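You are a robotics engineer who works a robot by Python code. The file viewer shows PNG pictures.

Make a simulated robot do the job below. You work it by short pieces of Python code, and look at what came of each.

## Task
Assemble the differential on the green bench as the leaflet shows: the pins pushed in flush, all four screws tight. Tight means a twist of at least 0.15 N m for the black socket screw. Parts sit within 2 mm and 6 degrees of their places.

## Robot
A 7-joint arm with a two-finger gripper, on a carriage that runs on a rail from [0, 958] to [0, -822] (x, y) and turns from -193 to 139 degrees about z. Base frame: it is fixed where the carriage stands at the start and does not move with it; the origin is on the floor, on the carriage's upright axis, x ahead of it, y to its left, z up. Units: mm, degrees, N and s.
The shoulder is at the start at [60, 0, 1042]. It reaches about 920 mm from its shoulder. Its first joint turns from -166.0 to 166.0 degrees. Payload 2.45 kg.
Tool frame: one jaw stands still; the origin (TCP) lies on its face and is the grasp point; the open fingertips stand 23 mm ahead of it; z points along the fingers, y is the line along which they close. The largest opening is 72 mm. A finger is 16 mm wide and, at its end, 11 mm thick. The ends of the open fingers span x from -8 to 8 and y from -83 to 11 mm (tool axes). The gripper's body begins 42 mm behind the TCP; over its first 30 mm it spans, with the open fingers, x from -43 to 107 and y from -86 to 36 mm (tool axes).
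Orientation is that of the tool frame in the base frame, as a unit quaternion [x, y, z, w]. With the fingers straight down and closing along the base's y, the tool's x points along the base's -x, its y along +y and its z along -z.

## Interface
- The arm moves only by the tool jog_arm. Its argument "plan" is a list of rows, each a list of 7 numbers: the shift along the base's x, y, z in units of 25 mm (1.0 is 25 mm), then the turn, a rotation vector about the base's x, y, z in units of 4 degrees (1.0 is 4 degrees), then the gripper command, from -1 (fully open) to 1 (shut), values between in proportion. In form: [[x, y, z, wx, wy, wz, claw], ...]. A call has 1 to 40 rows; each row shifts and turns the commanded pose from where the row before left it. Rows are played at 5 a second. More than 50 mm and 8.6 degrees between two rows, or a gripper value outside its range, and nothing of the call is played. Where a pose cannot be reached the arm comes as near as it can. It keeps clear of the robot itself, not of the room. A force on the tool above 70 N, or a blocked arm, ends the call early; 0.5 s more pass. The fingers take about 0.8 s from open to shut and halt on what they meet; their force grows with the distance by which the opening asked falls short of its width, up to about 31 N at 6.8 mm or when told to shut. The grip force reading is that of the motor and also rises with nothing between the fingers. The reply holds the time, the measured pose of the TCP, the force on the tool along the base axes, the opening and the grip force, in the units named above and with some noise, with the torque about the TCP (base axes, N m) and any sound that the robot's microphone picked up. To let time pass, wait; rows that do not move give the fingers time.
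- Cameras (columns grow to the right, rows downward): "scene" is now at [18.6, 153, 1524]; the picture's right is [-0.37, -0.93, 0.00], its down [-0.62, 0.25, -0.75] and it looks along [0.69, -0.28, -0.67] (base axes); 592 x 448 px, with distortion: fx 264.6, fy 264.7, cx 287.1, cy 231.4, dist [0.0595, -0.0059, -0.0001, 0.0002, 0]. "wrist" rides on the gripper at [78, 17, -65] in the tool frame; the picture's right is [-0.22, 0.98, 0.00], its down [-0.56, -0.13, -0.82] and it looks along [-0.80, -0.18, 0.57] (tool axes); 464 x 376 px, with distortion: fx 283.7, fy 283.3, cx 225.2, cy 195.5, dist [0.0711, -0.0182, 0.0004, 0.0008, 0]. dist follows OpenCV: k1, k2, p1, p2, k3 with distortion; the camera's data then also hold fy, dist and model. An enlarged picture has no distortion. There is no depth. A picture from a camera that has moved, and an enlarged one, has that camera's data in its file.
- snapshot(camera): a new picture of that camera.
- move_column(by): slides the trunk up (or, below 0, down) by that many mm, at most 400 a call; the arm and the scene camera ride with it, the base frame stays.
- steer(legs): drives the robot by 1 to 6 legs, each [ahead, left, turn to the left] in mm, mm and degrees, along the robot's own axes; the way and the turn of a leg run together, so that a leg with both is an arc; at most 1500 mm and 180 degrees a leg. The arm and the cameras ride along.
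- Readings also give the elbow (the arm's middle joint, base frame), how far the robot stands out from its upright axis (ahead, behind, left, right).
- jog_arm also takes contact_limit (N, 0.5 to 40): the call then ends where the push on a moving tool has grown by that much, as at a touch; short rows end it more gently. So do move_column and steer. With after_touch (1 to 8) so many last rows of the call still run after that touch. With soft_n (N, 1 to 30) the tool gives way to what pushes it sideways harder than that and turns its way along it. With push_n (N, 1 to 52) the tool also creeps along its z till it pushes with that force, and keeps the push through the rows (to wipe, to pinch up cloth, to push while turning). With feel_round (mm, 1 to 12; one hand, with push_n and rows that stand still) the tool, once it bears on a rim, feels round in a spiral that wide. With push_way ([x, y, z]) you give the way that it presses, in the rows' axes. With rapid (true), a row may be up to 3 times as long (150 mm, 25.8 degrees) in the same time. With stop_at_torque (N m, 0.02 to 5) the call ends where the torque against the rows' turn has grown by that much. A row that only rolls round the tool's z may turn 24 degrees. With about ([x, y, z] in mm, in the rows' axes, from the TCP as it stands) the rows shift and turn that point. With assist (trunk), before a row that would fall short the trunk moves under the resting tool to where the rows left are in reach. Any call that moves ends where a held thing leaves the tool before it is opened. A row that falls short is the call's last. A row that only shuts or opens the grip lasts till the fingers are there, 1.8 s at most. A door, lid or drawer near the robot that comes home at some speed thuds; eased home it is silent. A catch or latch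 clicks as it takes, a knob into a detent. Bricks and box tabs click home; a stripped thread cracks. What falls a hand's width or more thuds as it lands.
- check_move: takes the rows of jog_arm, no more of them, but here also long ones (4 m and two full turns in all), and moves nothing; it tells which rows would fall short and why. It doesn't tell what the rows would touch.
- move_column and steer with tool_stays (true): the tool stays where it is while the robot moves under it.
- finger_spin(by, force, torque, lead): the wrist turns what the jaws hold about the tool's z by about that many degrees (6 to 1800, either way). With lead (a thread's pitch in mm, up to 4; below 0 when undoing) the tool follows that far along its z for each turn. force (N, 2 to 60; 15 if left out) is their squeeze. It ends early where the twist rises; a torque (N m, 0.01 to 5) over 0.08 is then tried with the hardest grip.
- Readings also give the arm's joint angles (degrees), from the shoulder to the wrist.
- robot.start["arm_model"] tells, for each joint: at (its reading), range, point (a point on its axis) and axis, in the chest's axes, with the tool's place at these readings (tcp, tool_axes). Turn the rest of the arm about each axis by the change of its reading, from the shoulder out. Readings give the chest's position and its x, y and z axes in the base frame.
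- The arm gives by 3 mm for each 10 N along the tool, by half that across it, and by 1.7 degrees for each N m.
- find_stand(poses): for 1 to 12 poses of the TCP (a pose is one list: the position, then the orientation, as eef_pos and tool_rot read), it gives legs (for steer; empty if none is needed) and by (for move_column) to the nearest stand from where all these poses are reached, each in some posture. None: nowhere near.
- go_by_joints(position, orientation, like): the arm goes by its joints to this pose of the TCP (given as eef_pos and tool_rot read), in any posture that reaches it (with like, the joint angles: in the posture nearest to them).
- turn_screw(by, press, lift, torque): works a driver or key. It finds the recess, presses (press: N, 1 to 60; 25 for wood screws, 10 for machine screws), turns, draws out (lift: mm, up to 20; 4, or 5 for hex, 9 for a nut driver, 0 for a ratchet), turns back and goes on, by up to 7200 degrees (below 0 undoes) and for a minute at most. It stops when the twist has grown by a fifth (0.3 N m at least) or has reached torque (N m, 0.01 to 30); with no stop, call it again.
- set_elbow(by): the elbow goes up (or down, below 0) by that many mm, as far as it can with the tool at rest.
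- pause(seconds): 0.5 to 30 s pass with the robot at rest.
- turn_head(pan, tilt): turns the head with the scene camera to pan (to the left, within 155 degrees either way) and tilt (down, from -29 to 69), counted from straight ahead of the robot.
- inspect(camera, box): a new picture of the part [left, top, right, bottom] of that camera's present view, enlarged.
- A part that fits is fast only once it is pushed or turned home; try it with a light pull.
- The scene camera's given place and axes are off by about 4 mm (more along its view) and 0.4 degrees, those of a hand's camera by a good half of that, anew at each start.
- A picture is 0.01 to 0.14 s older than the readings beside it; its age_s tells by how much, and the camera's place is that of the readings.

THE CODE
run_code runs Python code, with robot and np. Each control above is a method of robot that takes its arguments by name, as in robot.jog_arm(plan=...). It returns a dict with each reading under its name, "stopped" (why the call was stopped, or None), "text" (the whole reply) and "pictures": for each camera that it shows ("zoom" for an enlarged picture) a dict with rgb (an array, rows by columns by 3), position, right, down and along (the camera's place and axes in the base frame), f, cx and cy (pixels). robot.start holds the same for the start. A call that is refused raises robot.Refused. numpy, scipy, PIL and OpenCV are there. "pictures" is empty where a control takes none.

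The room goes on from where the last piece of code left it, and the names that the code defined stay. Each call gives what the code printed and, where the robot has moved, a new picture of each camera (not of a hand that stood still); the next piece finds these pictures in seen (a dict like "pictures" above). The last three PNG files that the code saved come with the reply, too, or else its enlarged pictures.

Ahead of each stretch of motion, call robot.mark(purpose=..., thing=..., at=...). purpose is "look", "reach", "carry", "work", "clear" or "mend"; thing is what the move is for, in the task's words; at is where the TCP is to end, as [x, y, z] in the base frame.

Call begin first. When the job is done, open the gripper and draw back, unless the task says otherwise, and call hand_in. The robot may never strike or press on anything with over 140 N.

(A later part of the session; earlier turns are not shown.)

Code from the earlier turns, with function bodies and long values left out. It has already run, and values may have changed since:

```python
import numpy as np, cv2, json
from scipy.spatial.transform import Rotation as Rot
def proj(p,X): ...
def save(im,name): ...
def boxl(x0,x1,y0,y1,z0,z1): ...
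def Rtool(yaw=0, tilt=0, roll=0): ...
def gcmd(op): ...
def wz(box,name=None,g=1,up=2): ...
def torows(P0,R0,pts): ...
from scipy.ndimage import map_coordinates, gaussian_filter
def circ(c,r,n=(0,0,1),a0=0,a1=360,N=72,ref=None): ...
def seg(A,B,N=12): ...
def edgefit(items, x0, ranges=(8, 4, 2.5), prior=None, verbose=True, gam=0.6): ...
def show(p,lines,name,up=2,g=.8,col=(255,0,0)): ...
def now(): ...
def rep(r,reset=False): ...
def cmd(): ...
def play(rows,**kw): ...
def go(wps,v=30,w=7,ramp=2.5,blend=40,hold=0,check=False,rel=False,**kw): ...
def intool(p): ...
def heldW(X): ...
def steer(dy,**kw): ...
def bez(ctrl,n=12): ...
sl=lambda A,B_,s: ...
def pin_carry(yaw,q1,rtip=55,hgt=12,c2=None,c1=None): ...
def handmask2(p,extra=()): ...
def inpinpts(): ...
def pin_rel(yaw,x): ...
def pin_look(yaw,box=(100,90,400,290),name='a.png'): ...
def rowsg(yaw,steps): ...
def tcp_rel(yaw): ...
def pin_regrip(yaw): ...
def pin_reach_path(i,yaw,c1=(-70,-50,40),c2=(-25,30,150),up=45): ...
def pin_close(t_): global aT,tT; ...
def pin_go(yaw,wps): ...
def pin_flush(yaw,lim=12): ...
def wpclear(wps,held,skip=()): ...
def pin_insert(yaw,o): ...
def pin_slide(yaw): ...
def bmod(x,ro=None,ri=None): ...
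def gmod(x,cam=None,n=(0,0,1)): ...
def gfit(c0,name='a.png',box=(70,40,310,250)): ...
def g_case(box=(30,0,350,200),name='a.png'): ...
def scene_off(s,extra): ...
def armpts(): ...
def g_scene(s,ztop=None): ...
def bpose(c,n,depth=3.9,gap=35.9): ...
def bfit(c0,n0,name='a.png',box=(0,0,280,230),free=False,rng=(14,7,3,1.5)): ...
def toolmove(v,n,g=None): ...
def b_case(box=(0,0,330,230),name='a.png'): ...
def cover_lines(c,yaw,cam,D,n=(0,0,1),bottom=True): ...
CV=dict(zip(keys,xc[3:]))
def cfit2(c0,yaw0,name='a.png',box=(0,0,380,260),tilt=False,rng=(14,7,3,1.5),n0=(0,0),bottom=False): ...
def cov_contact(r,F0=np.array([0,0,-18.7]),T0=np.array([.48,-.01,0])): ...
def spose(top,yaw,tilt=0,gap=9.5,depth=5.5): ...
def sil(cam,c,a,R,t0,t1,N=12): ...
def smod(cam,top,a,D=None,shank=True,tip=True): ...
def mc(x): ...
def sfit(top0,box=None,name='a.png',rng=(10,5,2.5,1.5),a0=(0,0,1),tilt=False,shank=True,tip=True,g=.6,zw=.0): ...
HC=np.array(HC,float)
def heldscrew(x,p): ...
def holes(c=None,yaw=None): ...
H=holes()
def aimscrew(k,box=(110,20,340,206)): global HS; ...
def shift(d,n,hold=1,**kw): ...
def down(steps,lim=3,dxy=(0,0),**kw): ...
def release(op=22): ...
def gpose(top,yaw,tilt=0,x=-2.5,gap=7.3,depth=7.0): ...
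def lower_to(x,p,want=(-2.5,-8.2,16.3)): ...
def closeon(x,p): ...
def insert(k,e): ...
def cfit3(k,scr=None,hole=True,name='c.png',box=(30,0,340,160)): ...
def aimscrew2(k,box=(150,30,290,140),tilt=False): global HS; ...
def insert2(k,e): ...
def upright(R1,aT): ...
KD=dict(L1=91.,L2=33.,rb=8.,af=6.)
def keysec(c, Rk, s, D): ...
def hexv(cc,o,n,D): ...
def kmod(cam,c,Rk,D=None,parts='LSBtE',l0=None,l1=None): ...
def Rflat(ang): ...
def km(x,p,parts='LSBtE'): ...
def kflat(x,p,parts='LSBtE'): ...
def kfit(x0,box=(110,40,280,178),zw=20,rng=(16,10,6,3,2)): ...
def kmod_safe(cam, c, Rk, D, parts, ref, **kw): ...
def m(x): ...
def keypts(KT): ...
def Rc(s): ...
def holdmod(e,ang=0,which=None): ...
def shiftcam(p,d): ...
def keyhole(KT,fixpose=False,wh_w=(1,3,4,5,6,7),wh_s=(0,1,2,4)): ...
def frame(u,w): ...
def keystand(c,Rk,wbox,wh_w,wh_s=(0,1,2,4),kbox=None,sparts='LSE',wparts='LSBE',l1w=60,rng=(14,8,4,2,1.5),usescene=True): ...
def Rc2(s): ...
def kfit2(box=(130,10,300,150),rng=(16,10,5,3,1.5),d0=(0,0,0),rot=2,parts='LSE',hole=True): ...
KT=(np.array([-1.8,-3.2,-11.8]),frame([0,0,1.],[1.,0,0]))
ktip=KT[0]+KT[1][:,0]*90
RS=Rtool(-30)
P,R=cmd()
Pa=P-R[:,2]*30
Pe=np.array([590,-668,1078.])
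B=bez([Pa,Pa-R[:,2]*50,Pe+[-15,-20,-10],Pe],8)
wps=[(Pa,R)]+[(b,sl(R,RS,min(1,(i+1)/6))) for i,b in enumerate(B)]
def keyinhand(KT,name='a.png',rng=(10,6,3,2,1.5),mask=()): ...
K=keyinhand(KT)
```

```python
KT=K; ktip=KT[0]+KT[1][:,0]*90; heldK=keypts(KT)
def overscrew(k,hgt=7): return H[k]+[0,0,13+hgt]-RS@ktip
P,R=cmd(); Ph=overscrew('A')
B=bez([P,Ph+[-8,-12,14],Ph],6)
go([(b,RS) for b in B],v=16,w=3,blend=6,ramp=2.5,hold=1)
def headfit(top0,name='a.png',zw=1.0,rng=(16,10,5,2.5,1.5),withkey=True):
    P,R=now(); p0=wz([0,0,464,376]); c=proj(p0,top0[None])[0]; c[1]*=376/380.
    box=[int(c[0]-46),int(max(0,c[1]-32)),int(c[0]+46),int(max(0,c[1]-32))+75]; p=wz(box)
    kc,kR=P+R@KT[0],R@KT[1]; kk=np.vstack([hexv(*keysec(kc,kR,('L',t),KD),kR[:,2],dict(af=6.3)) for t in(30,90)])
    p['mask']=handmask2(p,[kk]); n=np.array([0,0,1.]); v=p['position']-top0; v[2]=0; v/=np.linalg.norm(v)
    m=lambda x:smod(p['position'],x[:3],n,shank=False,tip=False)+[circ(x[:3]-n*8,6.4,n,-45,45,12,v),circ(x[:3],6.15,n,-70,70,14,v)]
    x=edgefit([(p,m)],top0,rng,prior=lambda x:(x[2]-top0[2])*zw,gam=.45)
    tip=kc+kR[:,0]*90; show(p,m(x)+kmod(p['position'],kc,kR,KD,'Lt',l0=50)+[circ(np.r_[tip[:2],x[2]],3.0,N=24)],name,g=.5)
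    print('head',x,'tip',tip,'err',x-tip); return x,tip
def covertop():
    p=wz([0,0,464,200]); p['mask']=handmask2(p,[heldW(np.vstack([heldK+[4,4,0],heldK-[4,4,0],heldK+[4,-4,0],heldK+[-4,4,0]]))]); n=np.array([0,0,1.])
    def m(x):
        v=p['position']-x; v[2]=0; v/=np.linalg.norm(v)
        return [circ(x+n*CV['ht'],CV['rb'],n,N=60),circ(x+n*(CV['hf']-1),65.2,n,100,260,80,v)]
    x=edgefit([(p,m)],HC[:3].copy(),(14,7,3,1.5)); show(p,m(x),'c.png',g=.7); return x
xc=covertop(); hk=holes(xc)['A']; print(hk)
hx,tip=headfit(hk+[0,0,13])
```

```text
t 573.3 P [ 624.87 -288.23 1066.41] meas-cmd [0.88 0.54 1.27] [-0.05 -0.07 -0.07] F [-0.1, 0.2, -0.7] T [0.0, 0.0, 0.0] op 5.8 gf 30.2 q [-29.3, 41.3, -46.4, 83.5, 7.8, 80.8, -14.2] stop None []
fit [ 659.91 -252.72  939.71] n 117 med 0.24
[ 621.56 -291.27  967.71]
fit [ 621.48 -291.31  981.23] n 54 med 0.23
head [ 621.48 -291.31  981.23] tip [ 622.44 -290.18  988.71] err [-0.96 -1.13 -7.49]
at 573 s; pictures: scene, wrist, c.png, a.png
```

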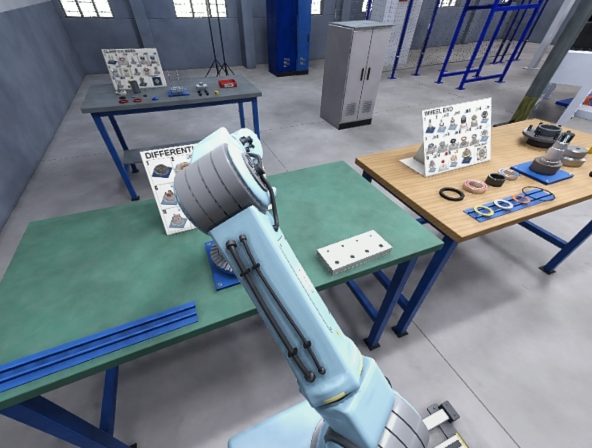

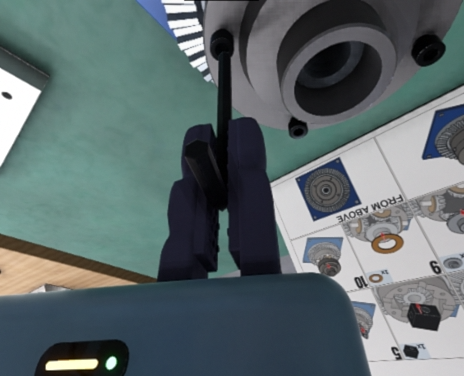

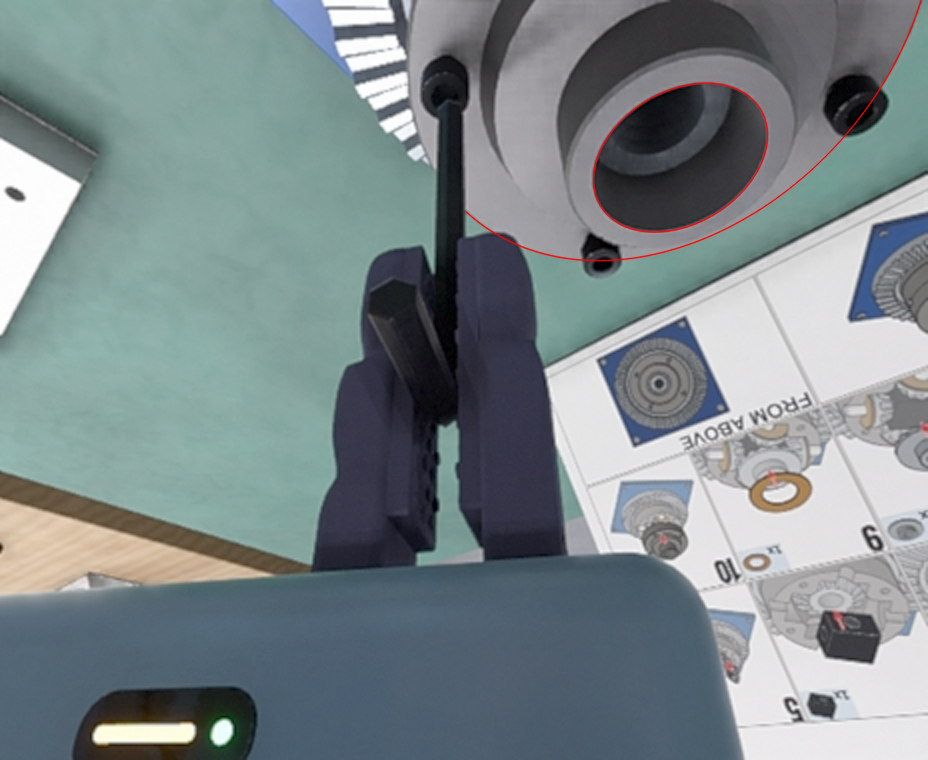

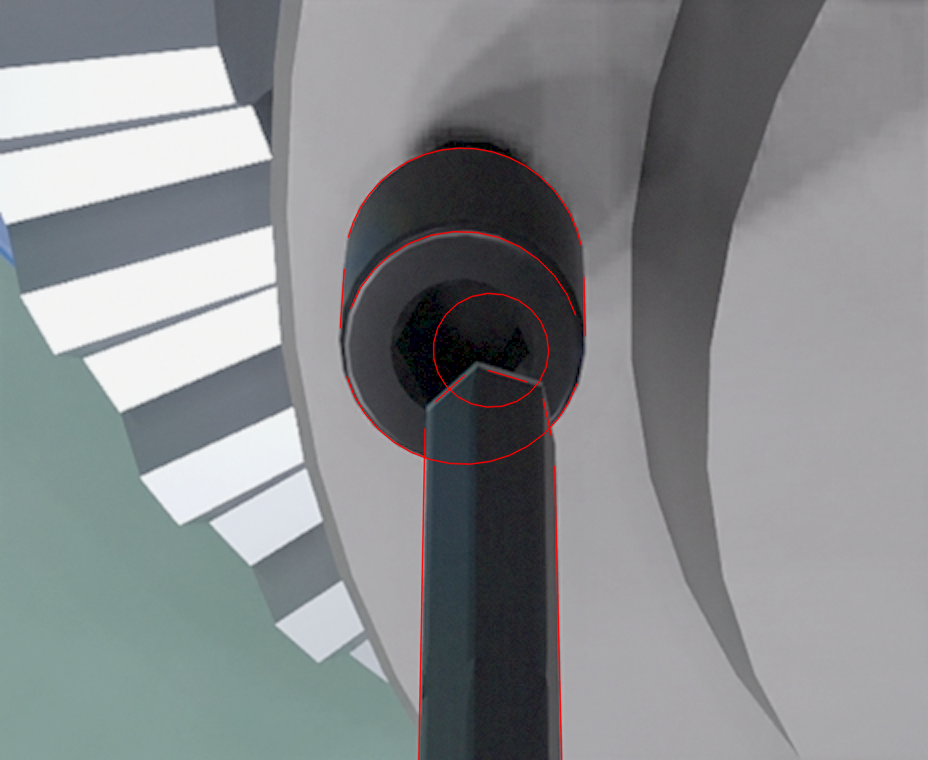

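```python
e=hx-tip
shift([e[0]*.65,e[1]*.6,e[2]+4.3],2)
xc=covertop(); hk=holes(xc)['A']; hx,tip=headfit(hk+[0,0,13.3])
```

```text
t 574.0 P [ 623.83 -288.54 1062.7 ] meas-cmd [0.19 0.9  0.39] [-0.02  0.   -0.07] F [0.2, -0.6, -0.4] T [-0.02, 0.0, 0.03] op 5.8 gf 30.4 q [-29.2, 41.5, -46.2, 83.9, 8.3, 80.2, -14.3] stop None []
fit [ 659.51 -252.03  939.52] n 117 med 0.24
fit [ 620.84 -290.53  981.45] n 55 med 0.25
head [ 620.84 -290.53  981.45] tip [ 621.32 -290.46  985.01] err [-0.48 -0.08 -3.56]
at 574 s; pictures: scene, wrist, c.png, a.png
```

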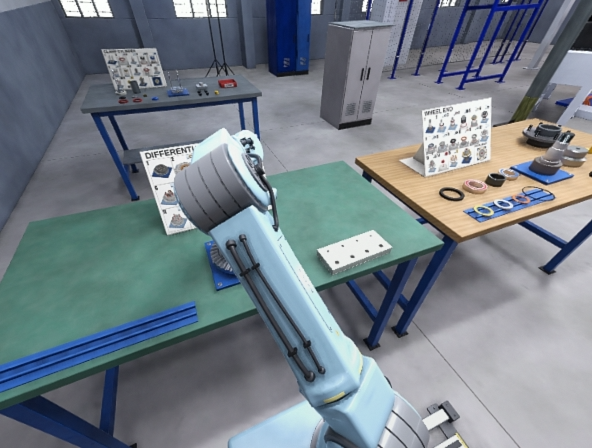

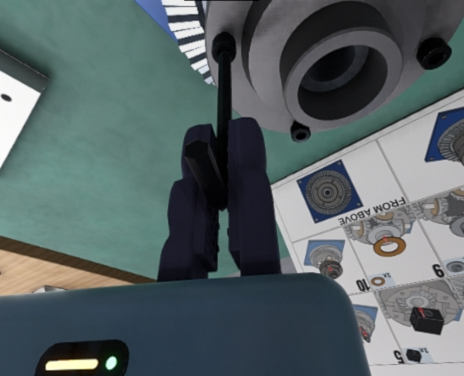

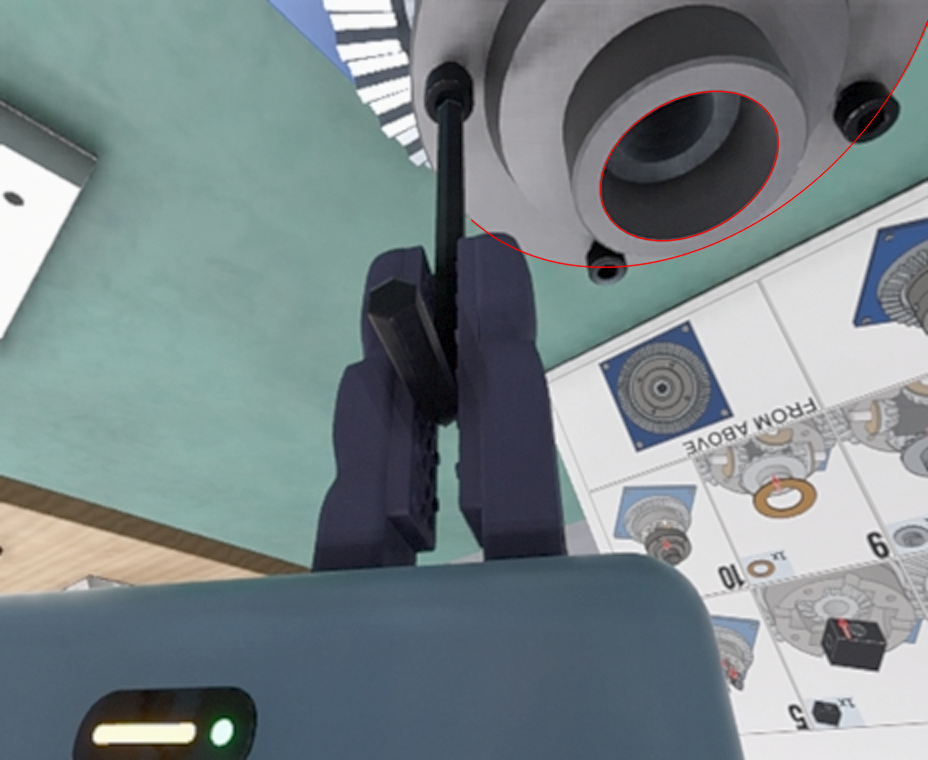

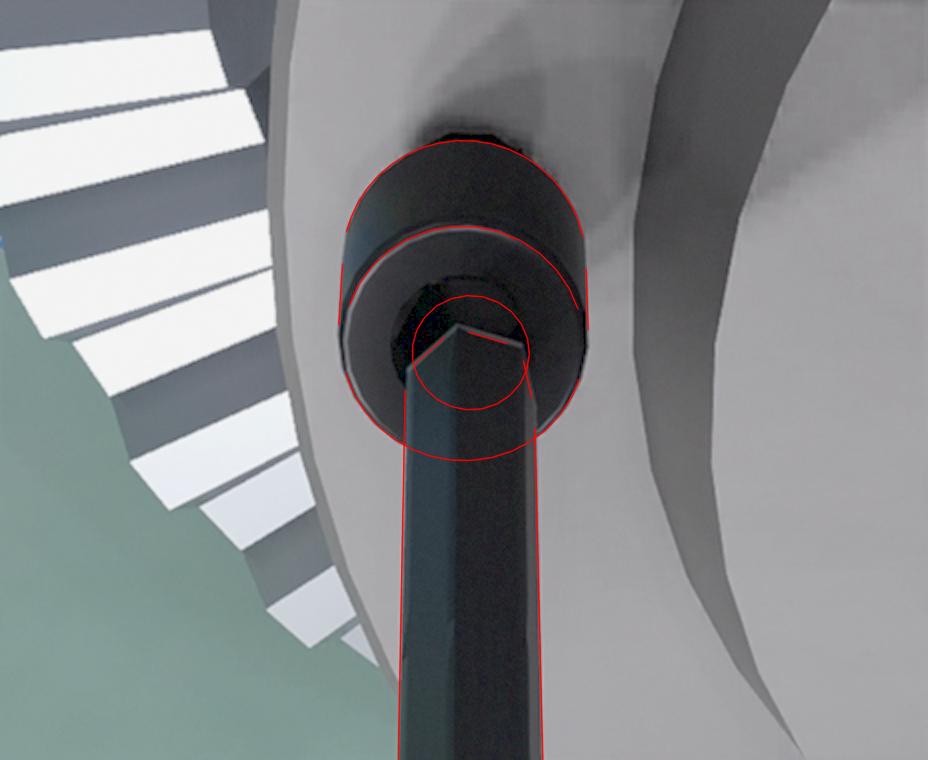

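```python
P,R=now(); robot.mark(purpose='work',thing='screw',at=[float(a) for a in P-[0,0,13]])
r=robot.turn_screw(by=2400,press=10,lift=5,torque=0.25); rep(r,reset=True); print(r['text'])
p=wz([0,0,464,376],'a.png',g=.7)
```

```text
t 636.9 P [ 622.59 -291.45 1058.36] meas-cmd [-1.12 -2.33 -4.1 ] [-0.54  0.54 97.08] F [0.3, -0.3, -0.1] T [-0.02, 0.0, -0.01] op 5.8 gf 30.3 q [-8.1, 34.7, -9.7, 84.5, -14.4, 72.1, -89.5] stop the bit has found no recess ['mean force: [-0.22, 0.02, 3.76]', 'turned: 0.0', 'stopped: the bit has found no recess']
time: 636.9
eef_pos: [622.9, -292.1, 1058.5]
tool_rot: [-0.552, 0.834, -0.005, -0.003]
ft_force: [0.3, -0.3, -0.1]
mean force: [-0.22, 0.02, 3.76]
torque: [-0.02, 0.0, -0.01]
opening: 5.8
grasp_force: 30.3
joint angles: [-8.1, 34.7, -9.7, 84.5, -14.4, 72.1, -89.5]
elbow: [320.7, -277.0, 1361.8]
trunk travel left (down, up): [-534.0, 56.0]
robot x, y, heading: [0.9, -309.3, -0.0]
stands out: [703.0, 228.0, 1477.0, 723.0]
chest position: [0.5, -309.0, 1049.8]
chest axes: [[1.0, 0.0008, 0.0001], [-0.0008, 1.0, 0.0], [-0.0001, 0.0, 1.0]]
head pan, tilt: [-21.9, 41.7]
turned: 0.0
stopped: the bit has found no recess
at 637 s; pictures: scene, wrist, a.png
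```

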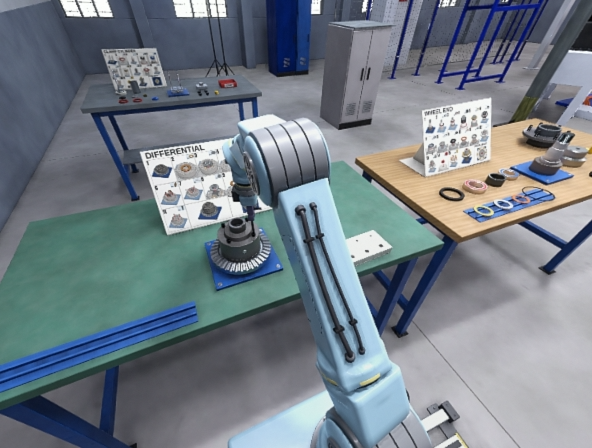

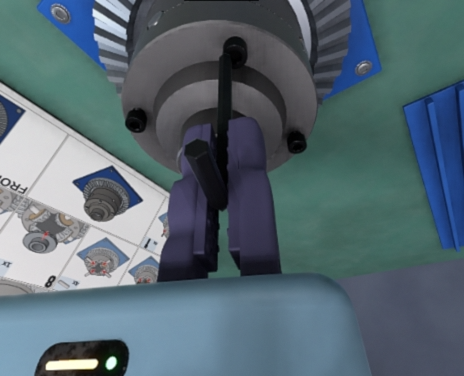

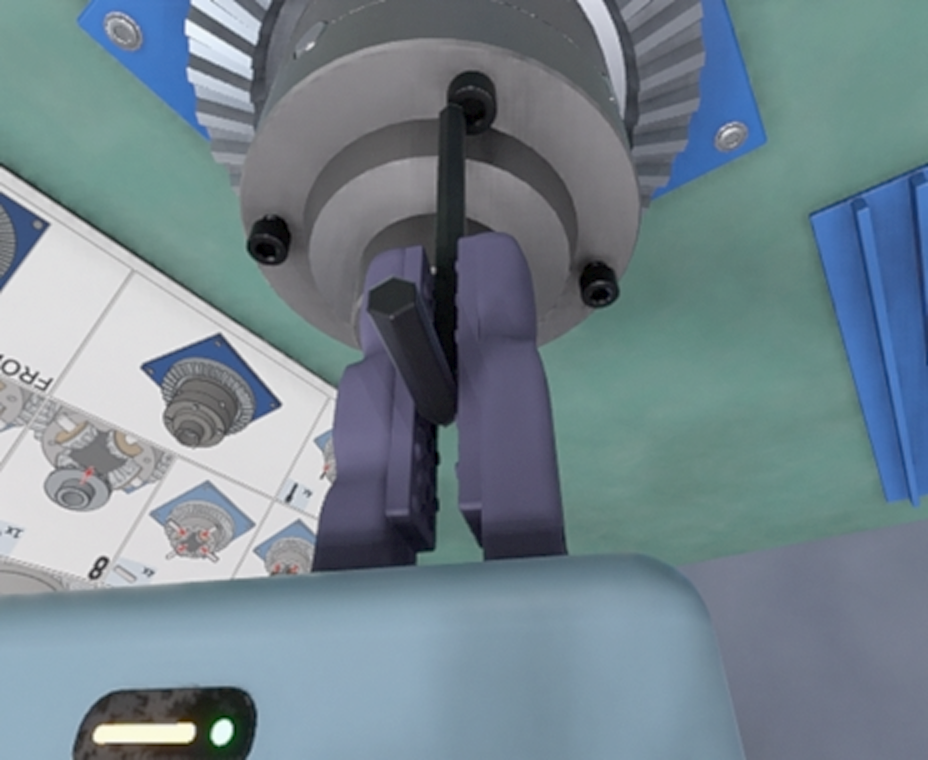

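```python
K=keyinhand(KT,name='b.png')
xc=covertop(); hk=holes(xc)['A']; hx,tip=headfit(hk+[0,0,13.3]); P,R=now(); print(R.T@(hx-tip), hx-xc, R[:,2])
```

```text
fit [-0.75 -0.38  1.01 -0.29 -0.27  0.18] n 120 med 0.29
corner [ -2.63  -3.29 -11.25] tip [ 0.07 -2.82 78.71] u [0.03 0.01 1.  ] w [ 1.   -0.   -0.03]
fit [ 660.02 -251.5   938.14] n 34 med 0.06
fit [ 620.68 -291.44  979.87] n 50 med 0.25
head [ 620.68 -291.44  979.87] tip [ 624.84 -294.61  980.7 ] err [-4.15  3.17 -0.83]
[-1.31  5.06  0.79] [-39.33 -39.94  41.72] [ 0.   -0.01 -1.  ]
at 637 s; pictures: b.png, c.png, a.png
```

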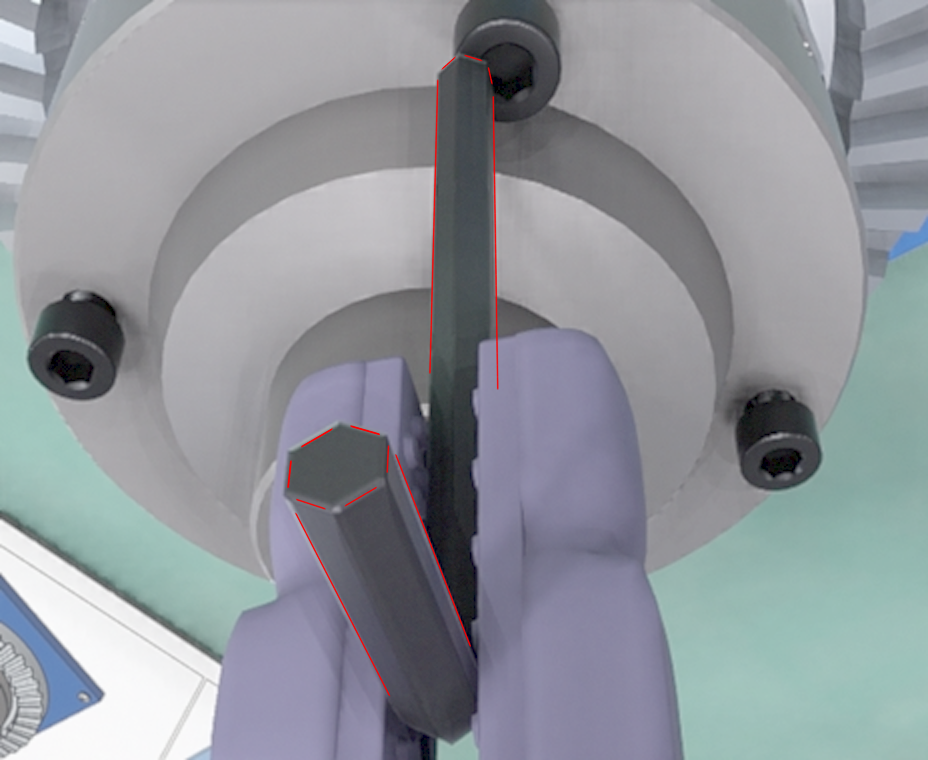

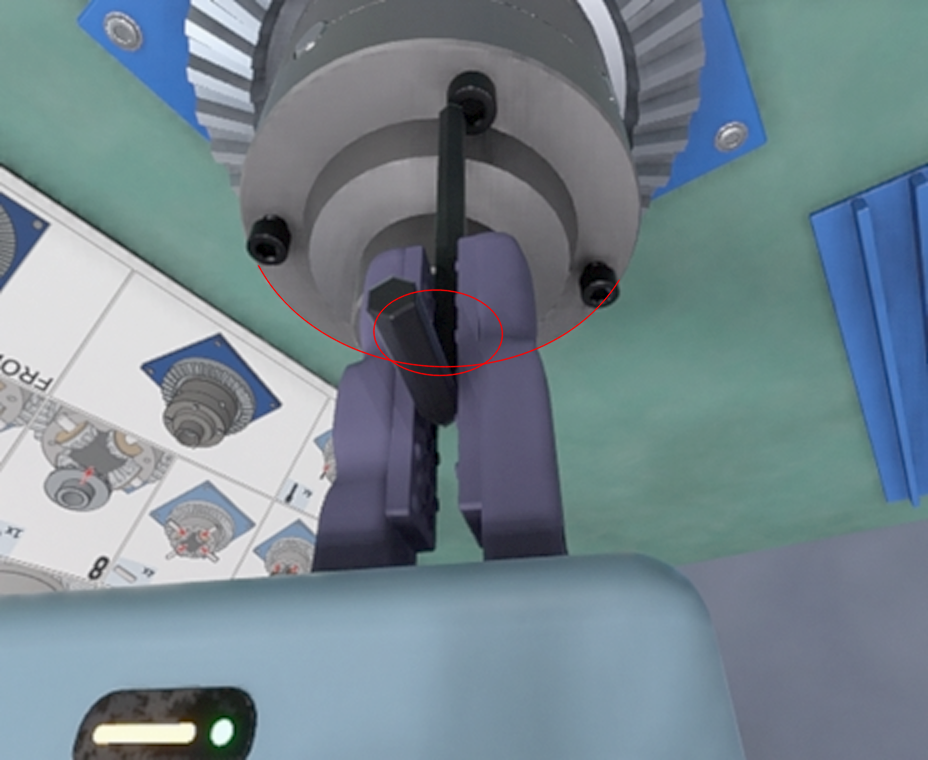

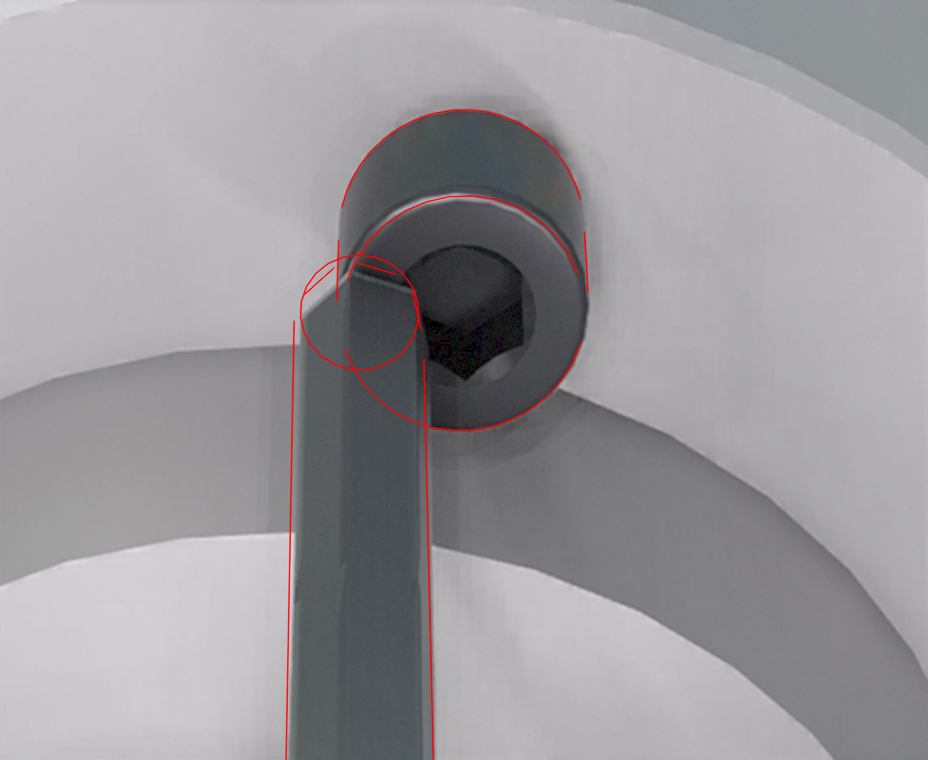

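```python
def rectify(p,c,half=7.5,n=300):
    g=np.linspace(-half,half,n); X,Y=np.meshgrid(g,-g); Q=np.c_[X.ravel()+c[0],Y.ravel()+c[1],np.full(n*n,c[2])]; uv=proj(p,Q)
    im=np.stack([map_coordinates(p['rgb'][...,k].astype(float),[uv[:,1],uv[:,0]],order=1) for k in range(3)],-1).reshape(n,n,3); return im
def headzoom(top0,hw=30):
    p0=wz([0,0,464,376]); c=proj(p0,top0[None])[0]; c[1]*=376/380.; y0=int(max(0,c[1]-hw)); x0=int(max(0,c[0]-hw*1.23))
    return wz([x0,y0,x0+int(2.46*hw),y0+2*hw])
def keymask(p,K=None):
    K=K or KT; P,R=p['P'],p['R']; kc,kR=P+R@K[0],R@K[1]; kk=np.vstack([hexv(*keysec(kc,kR,('L',t),KD),kR[:,2],dict(af=6.4)) for t in(30,90.3)])
    ks=np.vstack([hexv(*keysec(kc,kR,('S',t),KD),kR[:,2],dict(af=6.6)) for t in(0,33)]); return handmask2(p,[kk,ks])
def headonly(top0,zw=1.,rng=(16,10,5,2.5,1.5)):
    p=headzoom(top0); p['mask']=keymask(p); n=np.array([0,0,1.]); v=p['position']-top0; v[2]=0; v/=np.linalg.norm(v)
    m=lambda x:smod(p['position'],x[:3],n,shank=False,tip=False)+[circ(x[:3]-n*8,6.4,n,-45,45,12,v),circ(x[:3],6.15,n,-70,70,14,v)]
    x=edgefit([(p,m)],top0,rng,prior=lambda x:(x[2]-top0[2])*zw,gam=.45); return x,p,m
def phase(p,c):
    v=p['position']-c; a0=np.arctan2(-v[1],-v[0]); th=a0+np.radians(np.arange(-90,90,2.)); I=[];ok=[]
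    for r in(3.1,3.2,3.3):
        Q=c+np.c_[r*np.cos(th),r*np.sin(th),np.full(len(th),-.3)]; uv=proj(p,Q); I.append(map_coordinates(np.log(4+p['rgb'].mean(2)),[uv[:,1],uv[:,0]],order=1)); ok.append(map_coordinates(p['mask'].astype(float),[uv[:,1],uv[:,0]],order=0)>0)
    I=np.mean(I,0); ok=np.all(ok,0); t=th[ok]-a0; A=np.c_[np.cos(6*th[ok]),np.sin(6*th[ok]),np.ones(ok.sum()),t,t*t]; s_=np.linalg.lstsq(A,I[ok],rcond=None)[0]
    return (np.degrees(np.arctan2(-s_[1],-s_[0]))/6)%60,np.hypot(*s_[:2]),ok.sum()
def sockview(p,c,ph):
    im=rectify(p,c); im=255*np.clip(im/np.percentile(im[60:240,60:240],97),0,1)**.7; im=np.ascontiguousarray(im.astype(np.uint8))
    for k in range(6):
        a=np.radians(ph+60*k); cv2.line(im,(int(150+20*3.6*np.cos(a)),int(150-20*3.6*np.sin(a))),(int(150+20*4.6*np.cos(a)),int(150-20*4.6*np.sin(a))),(255,0,0),1)
    return im
PH={}; ims=[]
for k in 'ABC':
    x,p,m=headonly(holes([659.6,-252.3,939.])[k]+[0,0,13.3]); ph=phase(p,x); print(k,x,ph); PH[k]=ph[0]; ims.append(sockview(p,x,ph[0]))
save(np.hstack(ims),'a.png')
```

```text
fit [ 620.64 -291.5   980.05] n 50 med 0.3
A [ 620.64 -291.5   980.05] (np.float64(58.682756162488445), np.float64(0.826726420229019), np.int64(57))
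fit [ 620.44 -214.21  980.27] n 58 med 0.15
B [ 620.44 -214.21  980.27] (np.float64(43.85801328709091), np.float64(0.7541404623961949), np.int64(90))
fit [ 697.74 -291.06  980.17] n 63 med 0.23
C [ 697.74 -291.06  980.17] (np.float64(29.410662328722), np.float64(0.7196749152522796), np.int64(90))
at 637 s; pictures: a.png
```

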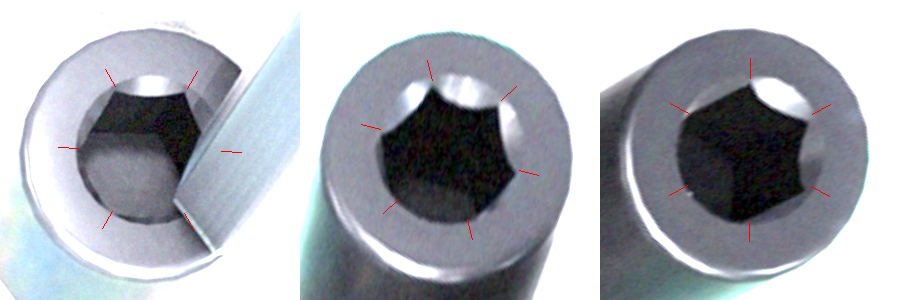

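```python
KT=(K[0]+[.3,0,-.5],K[1])
def tipfit(name=None):
    # refit the tip (x,y in the tool) with the corner held
    global KT
    p=wz([196,30,256,79]); pt=intool(p); c,Rk=KT
    def pose(x): return c,frame(c+Rk[:,0]*90+np.r_[x,0]-c,Rk[:,1])
    m=lambda x:kmod_safe(pt['position'],*pose(x),KD,'Lt',(c,Rk),l0=62)
    x=edgefit([(pt,m)],np.zeros(2),(14,8,4,2),gam=.4,verbose=False,prior=lambda x:x*.2)
    if name: show(pt,m(x),name,g=.5)
    KT=pose(x); t=KT[0]+KT[1][:,0]*90; print('tip in tool',t); return t
ktip=tipfit('b.png')
def yawof(R): return np.degrees(np.arctan2(-R[1,0],-R[0,0]))
def tipnow(): P,R=now(); return P+R@ktip
def tipmove(dtip,Rn,n,hold=1,**kw):
    # move the tip by dtip (world) while the hand goes to Rn; relative to the measured pose
    P,R=now(); t0=P+R@ktip; pts=[]
    for s_ in np.linspace(0,1,n+1)[1:]:
        Rs=sl(R,Rn,s_); pts.append((t0+np.array(dtip)*s_-Rs@ktip,Rs,1.0))
    return play(torows(P,R,pts+[pts[-1]]*hold),**kw)
hx,tip=headfit(np.array([620.64,-291.5,980.05]),zw=3); print(yawof(now()[1]))
e=hx-tip
robot.mark(purpose='mend',thing='screw',at=[float(a) for a in now()[0]+e-[0,0,4]])
tipmove([e[0]*.85,e[1]*.8,e[2]+2.6],Rtool(58.7),4)
hx,tip=headfit(hx,zw=.5); print(yawof(now()[1]))
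```

```text
tip in tool [ 0.26 -2.76 78.22]
fit [ 620.64 -291.5   980.02] n 52 med 0.17
head [ 620.64 -291.5   980.02] tip [ 625.09 -293.66  980.16] err [-4.46  2.16 -0.15]
67.05425202848011
t 638.1 P [ 620.48 -291.49 1061.23] meas-cmd [ 1.75 -1.51  0.49] [0.17 0.26 0.21] F [0.3, 0.0, -1.3] T [-0.02, 0.02, 0.02] op 5.8 gf 30.4 q [-8.9, 34.5, -11.3, 84.6, -13.0, 72.9, -83.0] stop None []
fit [ 621.03 -291.18  980.26] n 51 med 0.22
head [ 621.03 -291.18  980.26] tip [ 622.35 -292.91  983.  ] err [-1.31  1.73 -2.74]
58.90622544218825
at 638 s; pictures: scene, wrist, b.png, a.png
```

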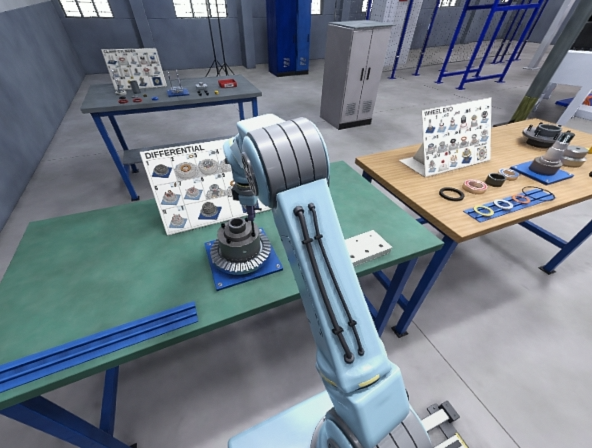

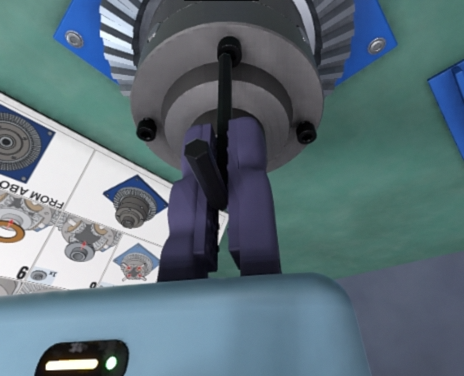

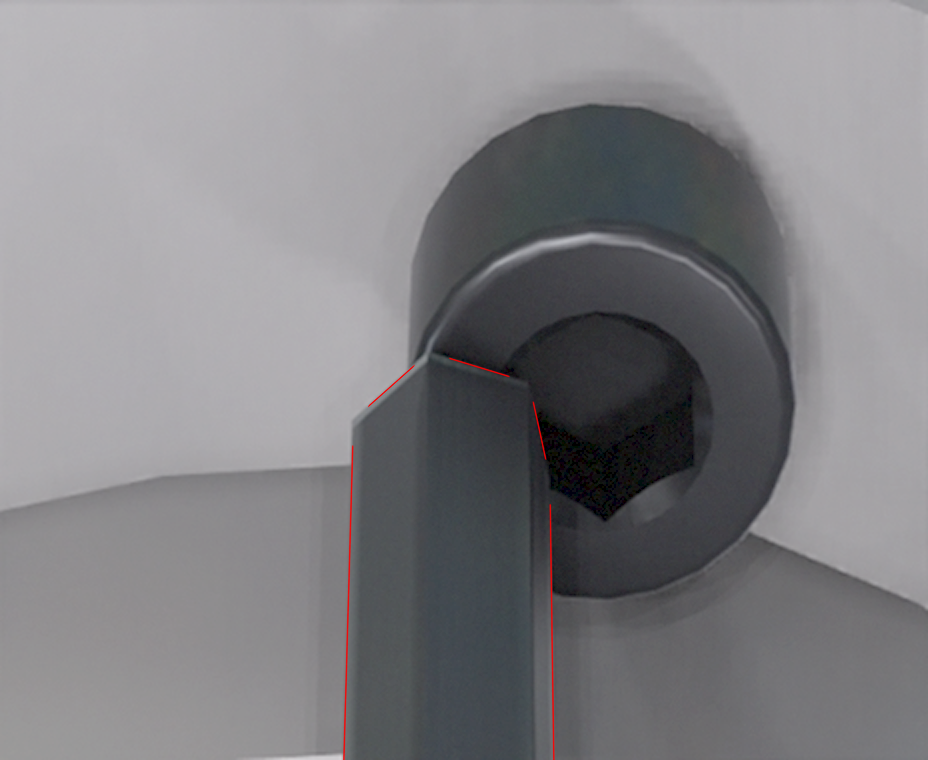

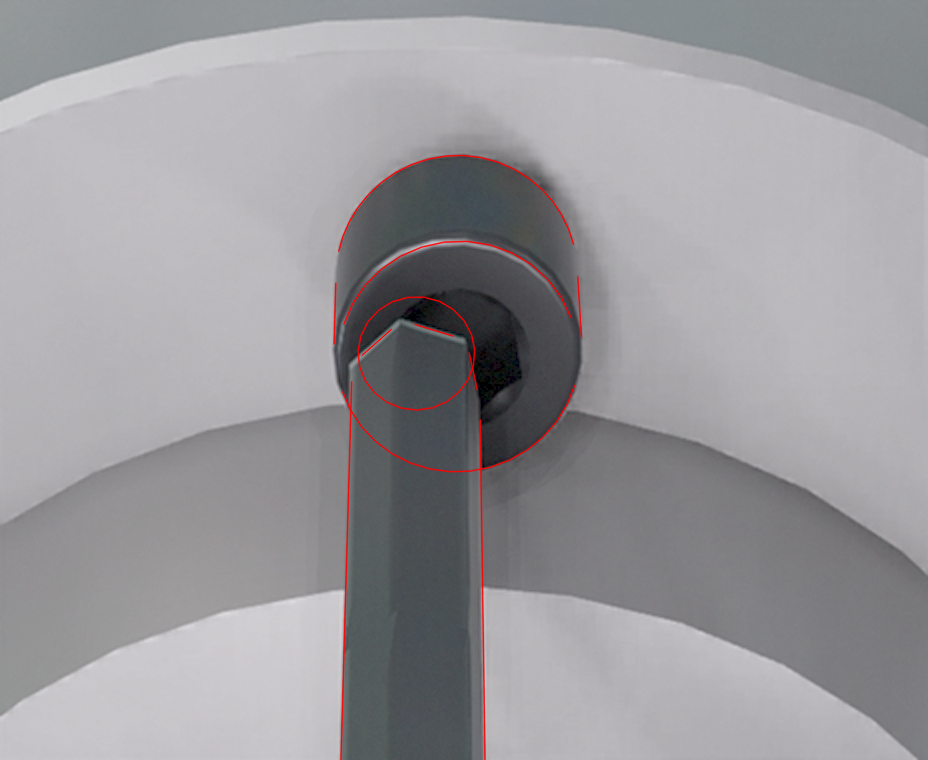

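```python
e=hx-tip
shift([e[0]*.9,e[1]*.9,e[2]+1.4],2)
hx,tip=headfit(hx,zw=.5)
```

```text
t 638.8 P [ 618.74 -288.38 1060.51] meas-cmd [0.72 0.72 1.17] [0.14 0.25 0.14] F [0.0, 0.0, -0.1] T [0.01, 0.0, 0.01] op 5.8 gf 30.2 q [-9.2, 34.3, -11.2, 85.1, -12.8, 72.4, -82.6] stop None []
fit [ 621.15 -290.71  980.5 ] n 56 med 0.24
head [ 621.15 -290.71  980.5 ] tip [ 620.57 -289.8   982.28] err [ 0.57 -0.91 -1.78]
at 639 s; pictures: scene, wrist, a.png
```

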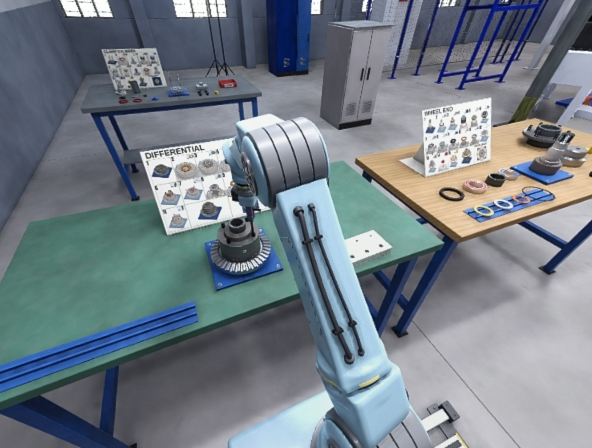

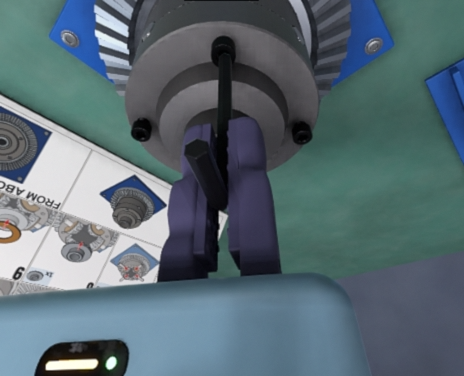

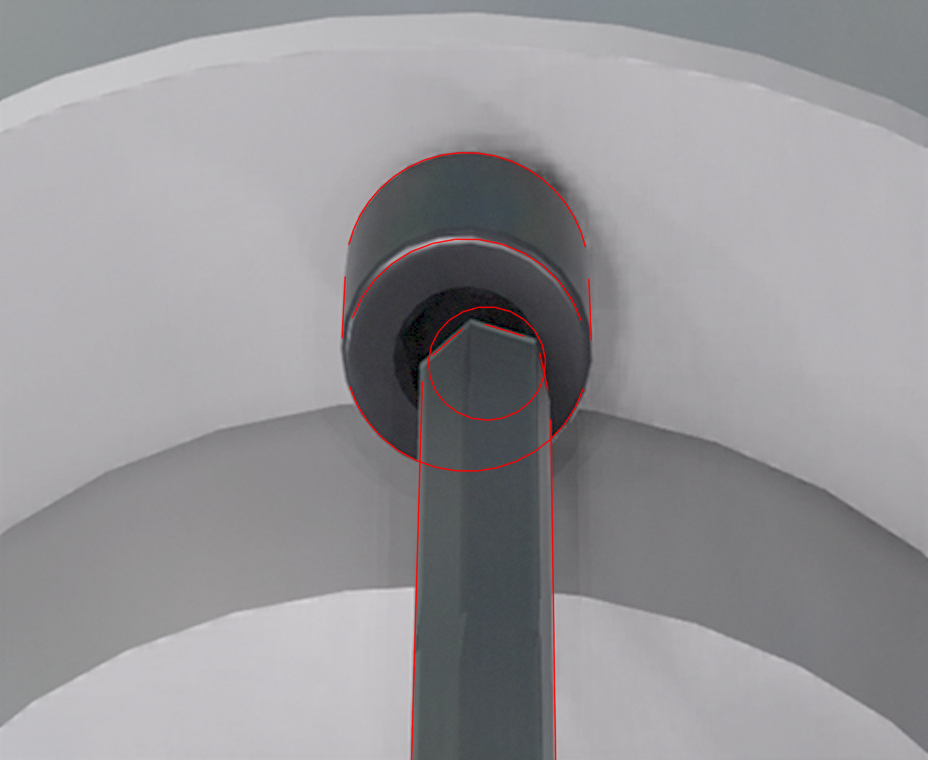

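```python
e=hx-tip; z0=now()[0][2]
rows=[[e[0]*.3/25,e[1]*.3/25,-.6/25,0,0,0,1]]*2+[[0,0,-.7/25,0,0,0,1]]*4+[[0,0,-1./25,0,0,0,1]]*5
play(rows,contact_limit=4); print('went',z0-now()[0][2])
hx,tip=headfit(hx,zw=.5)
```

```text
t 641.5 P [ 618.32 -289.03 1053.75] meas-cmd [-0.29  0.36  3.  ] [-0.03  0.18  0.14] F [-0.3, -1.1, 0.6] T [-0.03, -0.03, -0.02] op 5.8 gf 30.5 q [-9.0, 34.6, -11.1, 85.6, -12.5, 71.4, -82.3] stop stopped in row 11: the force on the tool changed by as much as was asked; the commanded pose now lies on the row's line, as far along as the tool got []
went 6.761080356411867
fit [ 620.41 -290.75  980.23] n 52 med 0.2
head [ 620.41 -290.75  980.23] tip [ 620.2  -290.65  975.52] err [ 0.22 -0.09  4.71]
at 641 s; pictures: scene, wrist, a.png
```

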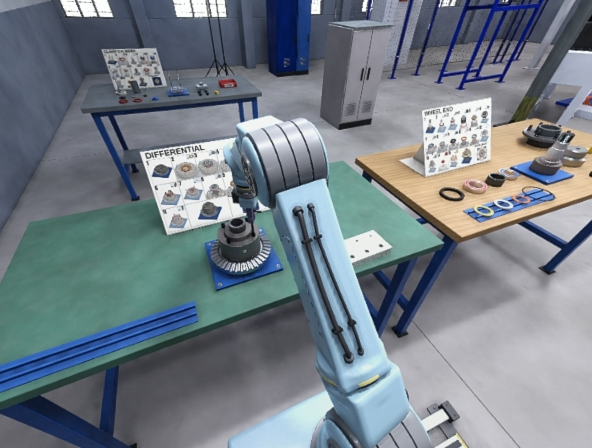

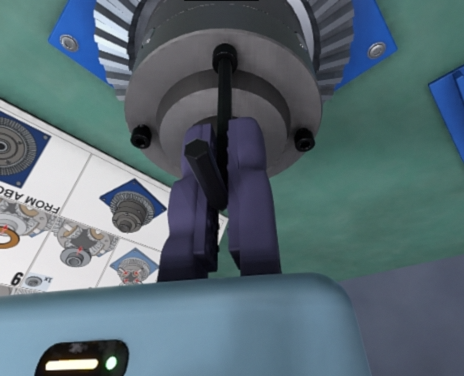

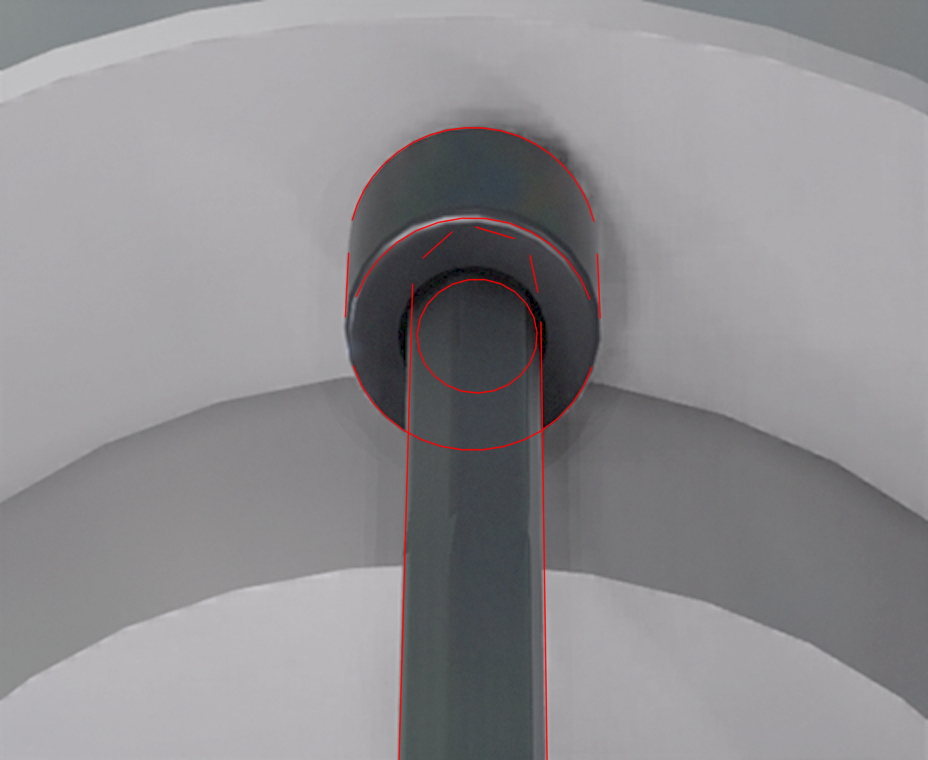

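```python
def roll(steps,pivot=None,**kw):
    # steps in degrees, >0 = clockwise seen from above (about the tool's z)
    P,R=now(); z=R[:,2]; pv=R@(ktip if pivot is None else pivot)
    rows=[[0,0,0]+[float(a) for a in z*s_/4]+[1] for s_ in steps]
    r=robot.jog_arm(plan=rows,about=[float(a) for a in pv],**kw); rep(r,reset=True); print('yaw',round(yawof(now()[1]),1),'z',now()[1][:,2].round(3)); return r
P,R=now(); robot.mark(purpose='work',thing='screw',at=[float(a) for a in P-[0,0,5]])
r=roll([5,10,15,15,15,15,15,15,10,5,0],push_n=4,stop_at_torque=0.25)
ktip=tipfit() if False else ktip
hx,tip=headfit(hx,zw=.5)
```

```text
t 644.0 P [ 624.98 -289.06 1053.76] meas-cmd [ 6.66 -0.02  0.01] [  -1.07    0.06 -120.68] F [-0.3, -0.7, 2.3] T [-0.04, 0.04, 0.01] op 5.8 gf 30.3 q [-26.5, 41.0, -41.3, 84.0, 5.8, 78.3, 20.2] stop None []
yaw -61.8 z [-0.01 -0.   -1.  ]
fit [ 621.36 -290.34  980.67] n 49 med 0.22
head [ 621.36 -290.34  980.67] tip [ 621.54 -290.37  975.58] err [-0.18  0.04  5.09]
at 644 s; pictures: scene, wrist, a.png
```

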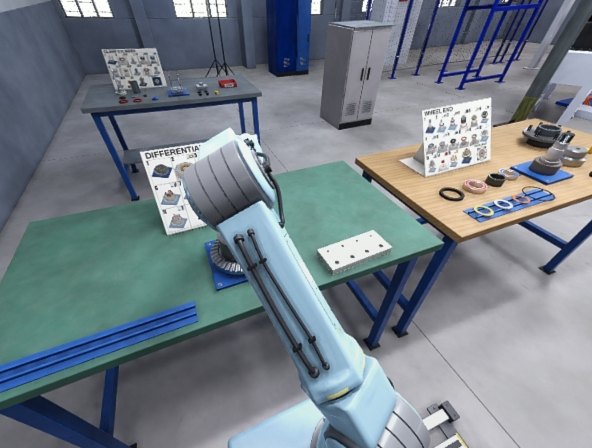

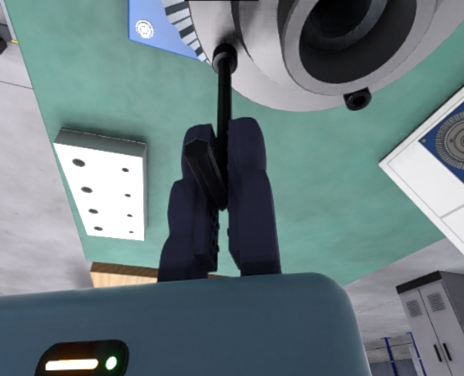

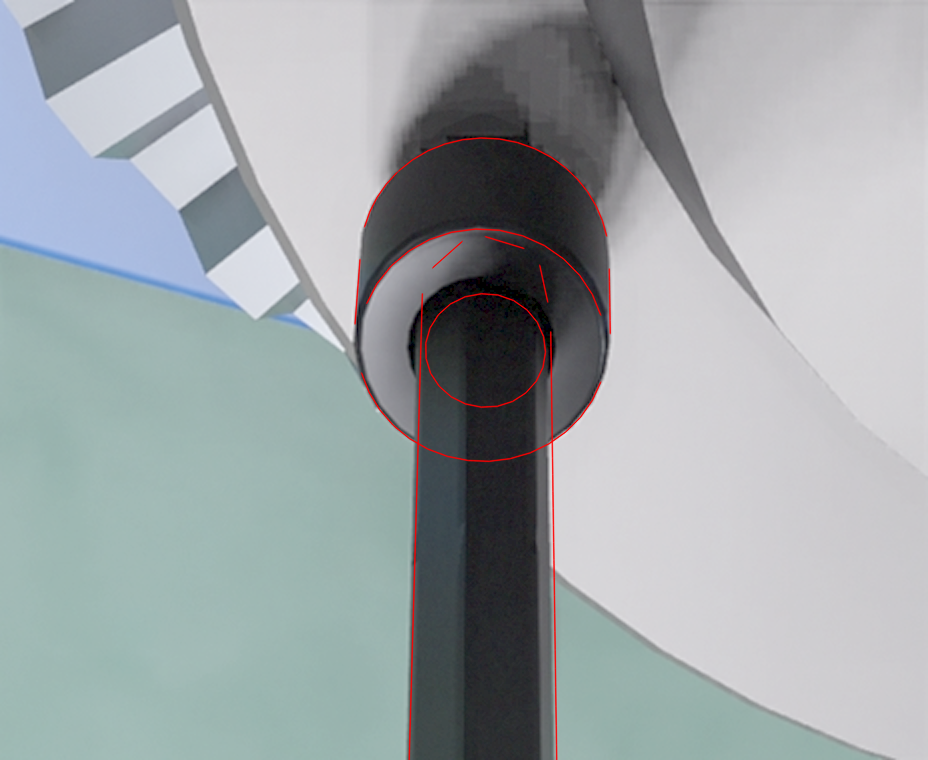

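```python
def roll(steps,pivot=None,**kw):
    P,R=now(); z=np.array([0,0,-1.]); pv=R@(ktip if pivot is None else pivot)
    rows=[[0,0,0]+[float(a) for a in z*s_/4]+[1] for s_ in steps]
    r=robot.jog_arm(plan=rows,about=[float(a) for a in pv],**kw); rep(r,reset=True); print('yaw',round(yawof(now()[1]),1),'z',now()[1][:,2].round(3)); return r
r=roll([8,16,20,20,20,20,20,16,10,0],push_n=4,stop_at_torque=0.25)
xc=covertop(); hx,tip=headfit(hx,zw=.5); print('head h',hx[2]-xc[2])
```

```text
t 646.6 P [ 618.74 -293.86 1053.37] meas-cmd [-6.24 -4.8  -0.39] [  -0.26   -0.22 -149.47] F [1.7, -0.5, 4.0] T [-0.06, -0.14, 0.01] op 5.8 gf 29.9 q [-41.1, 60.4, -81.6, 86.3, 28.5, 101.9, 138.1] stop None []
yaw 148.7 z [ 0.01  0.01 -1.  ]
fit [ 659.5  -252.21  939.71] n 96 med 0.03
fit [ 620.99 -291.38  980.14] n 53 med 0.27
head [ 620.99 -291.38  980.14] tip [ 620.83 -291.26  975.17] err [ 0.15 -0.12  4.97]
head h 40.434139548152075
at 647 s; pictures: scene, wrist, c.png, a.png
```

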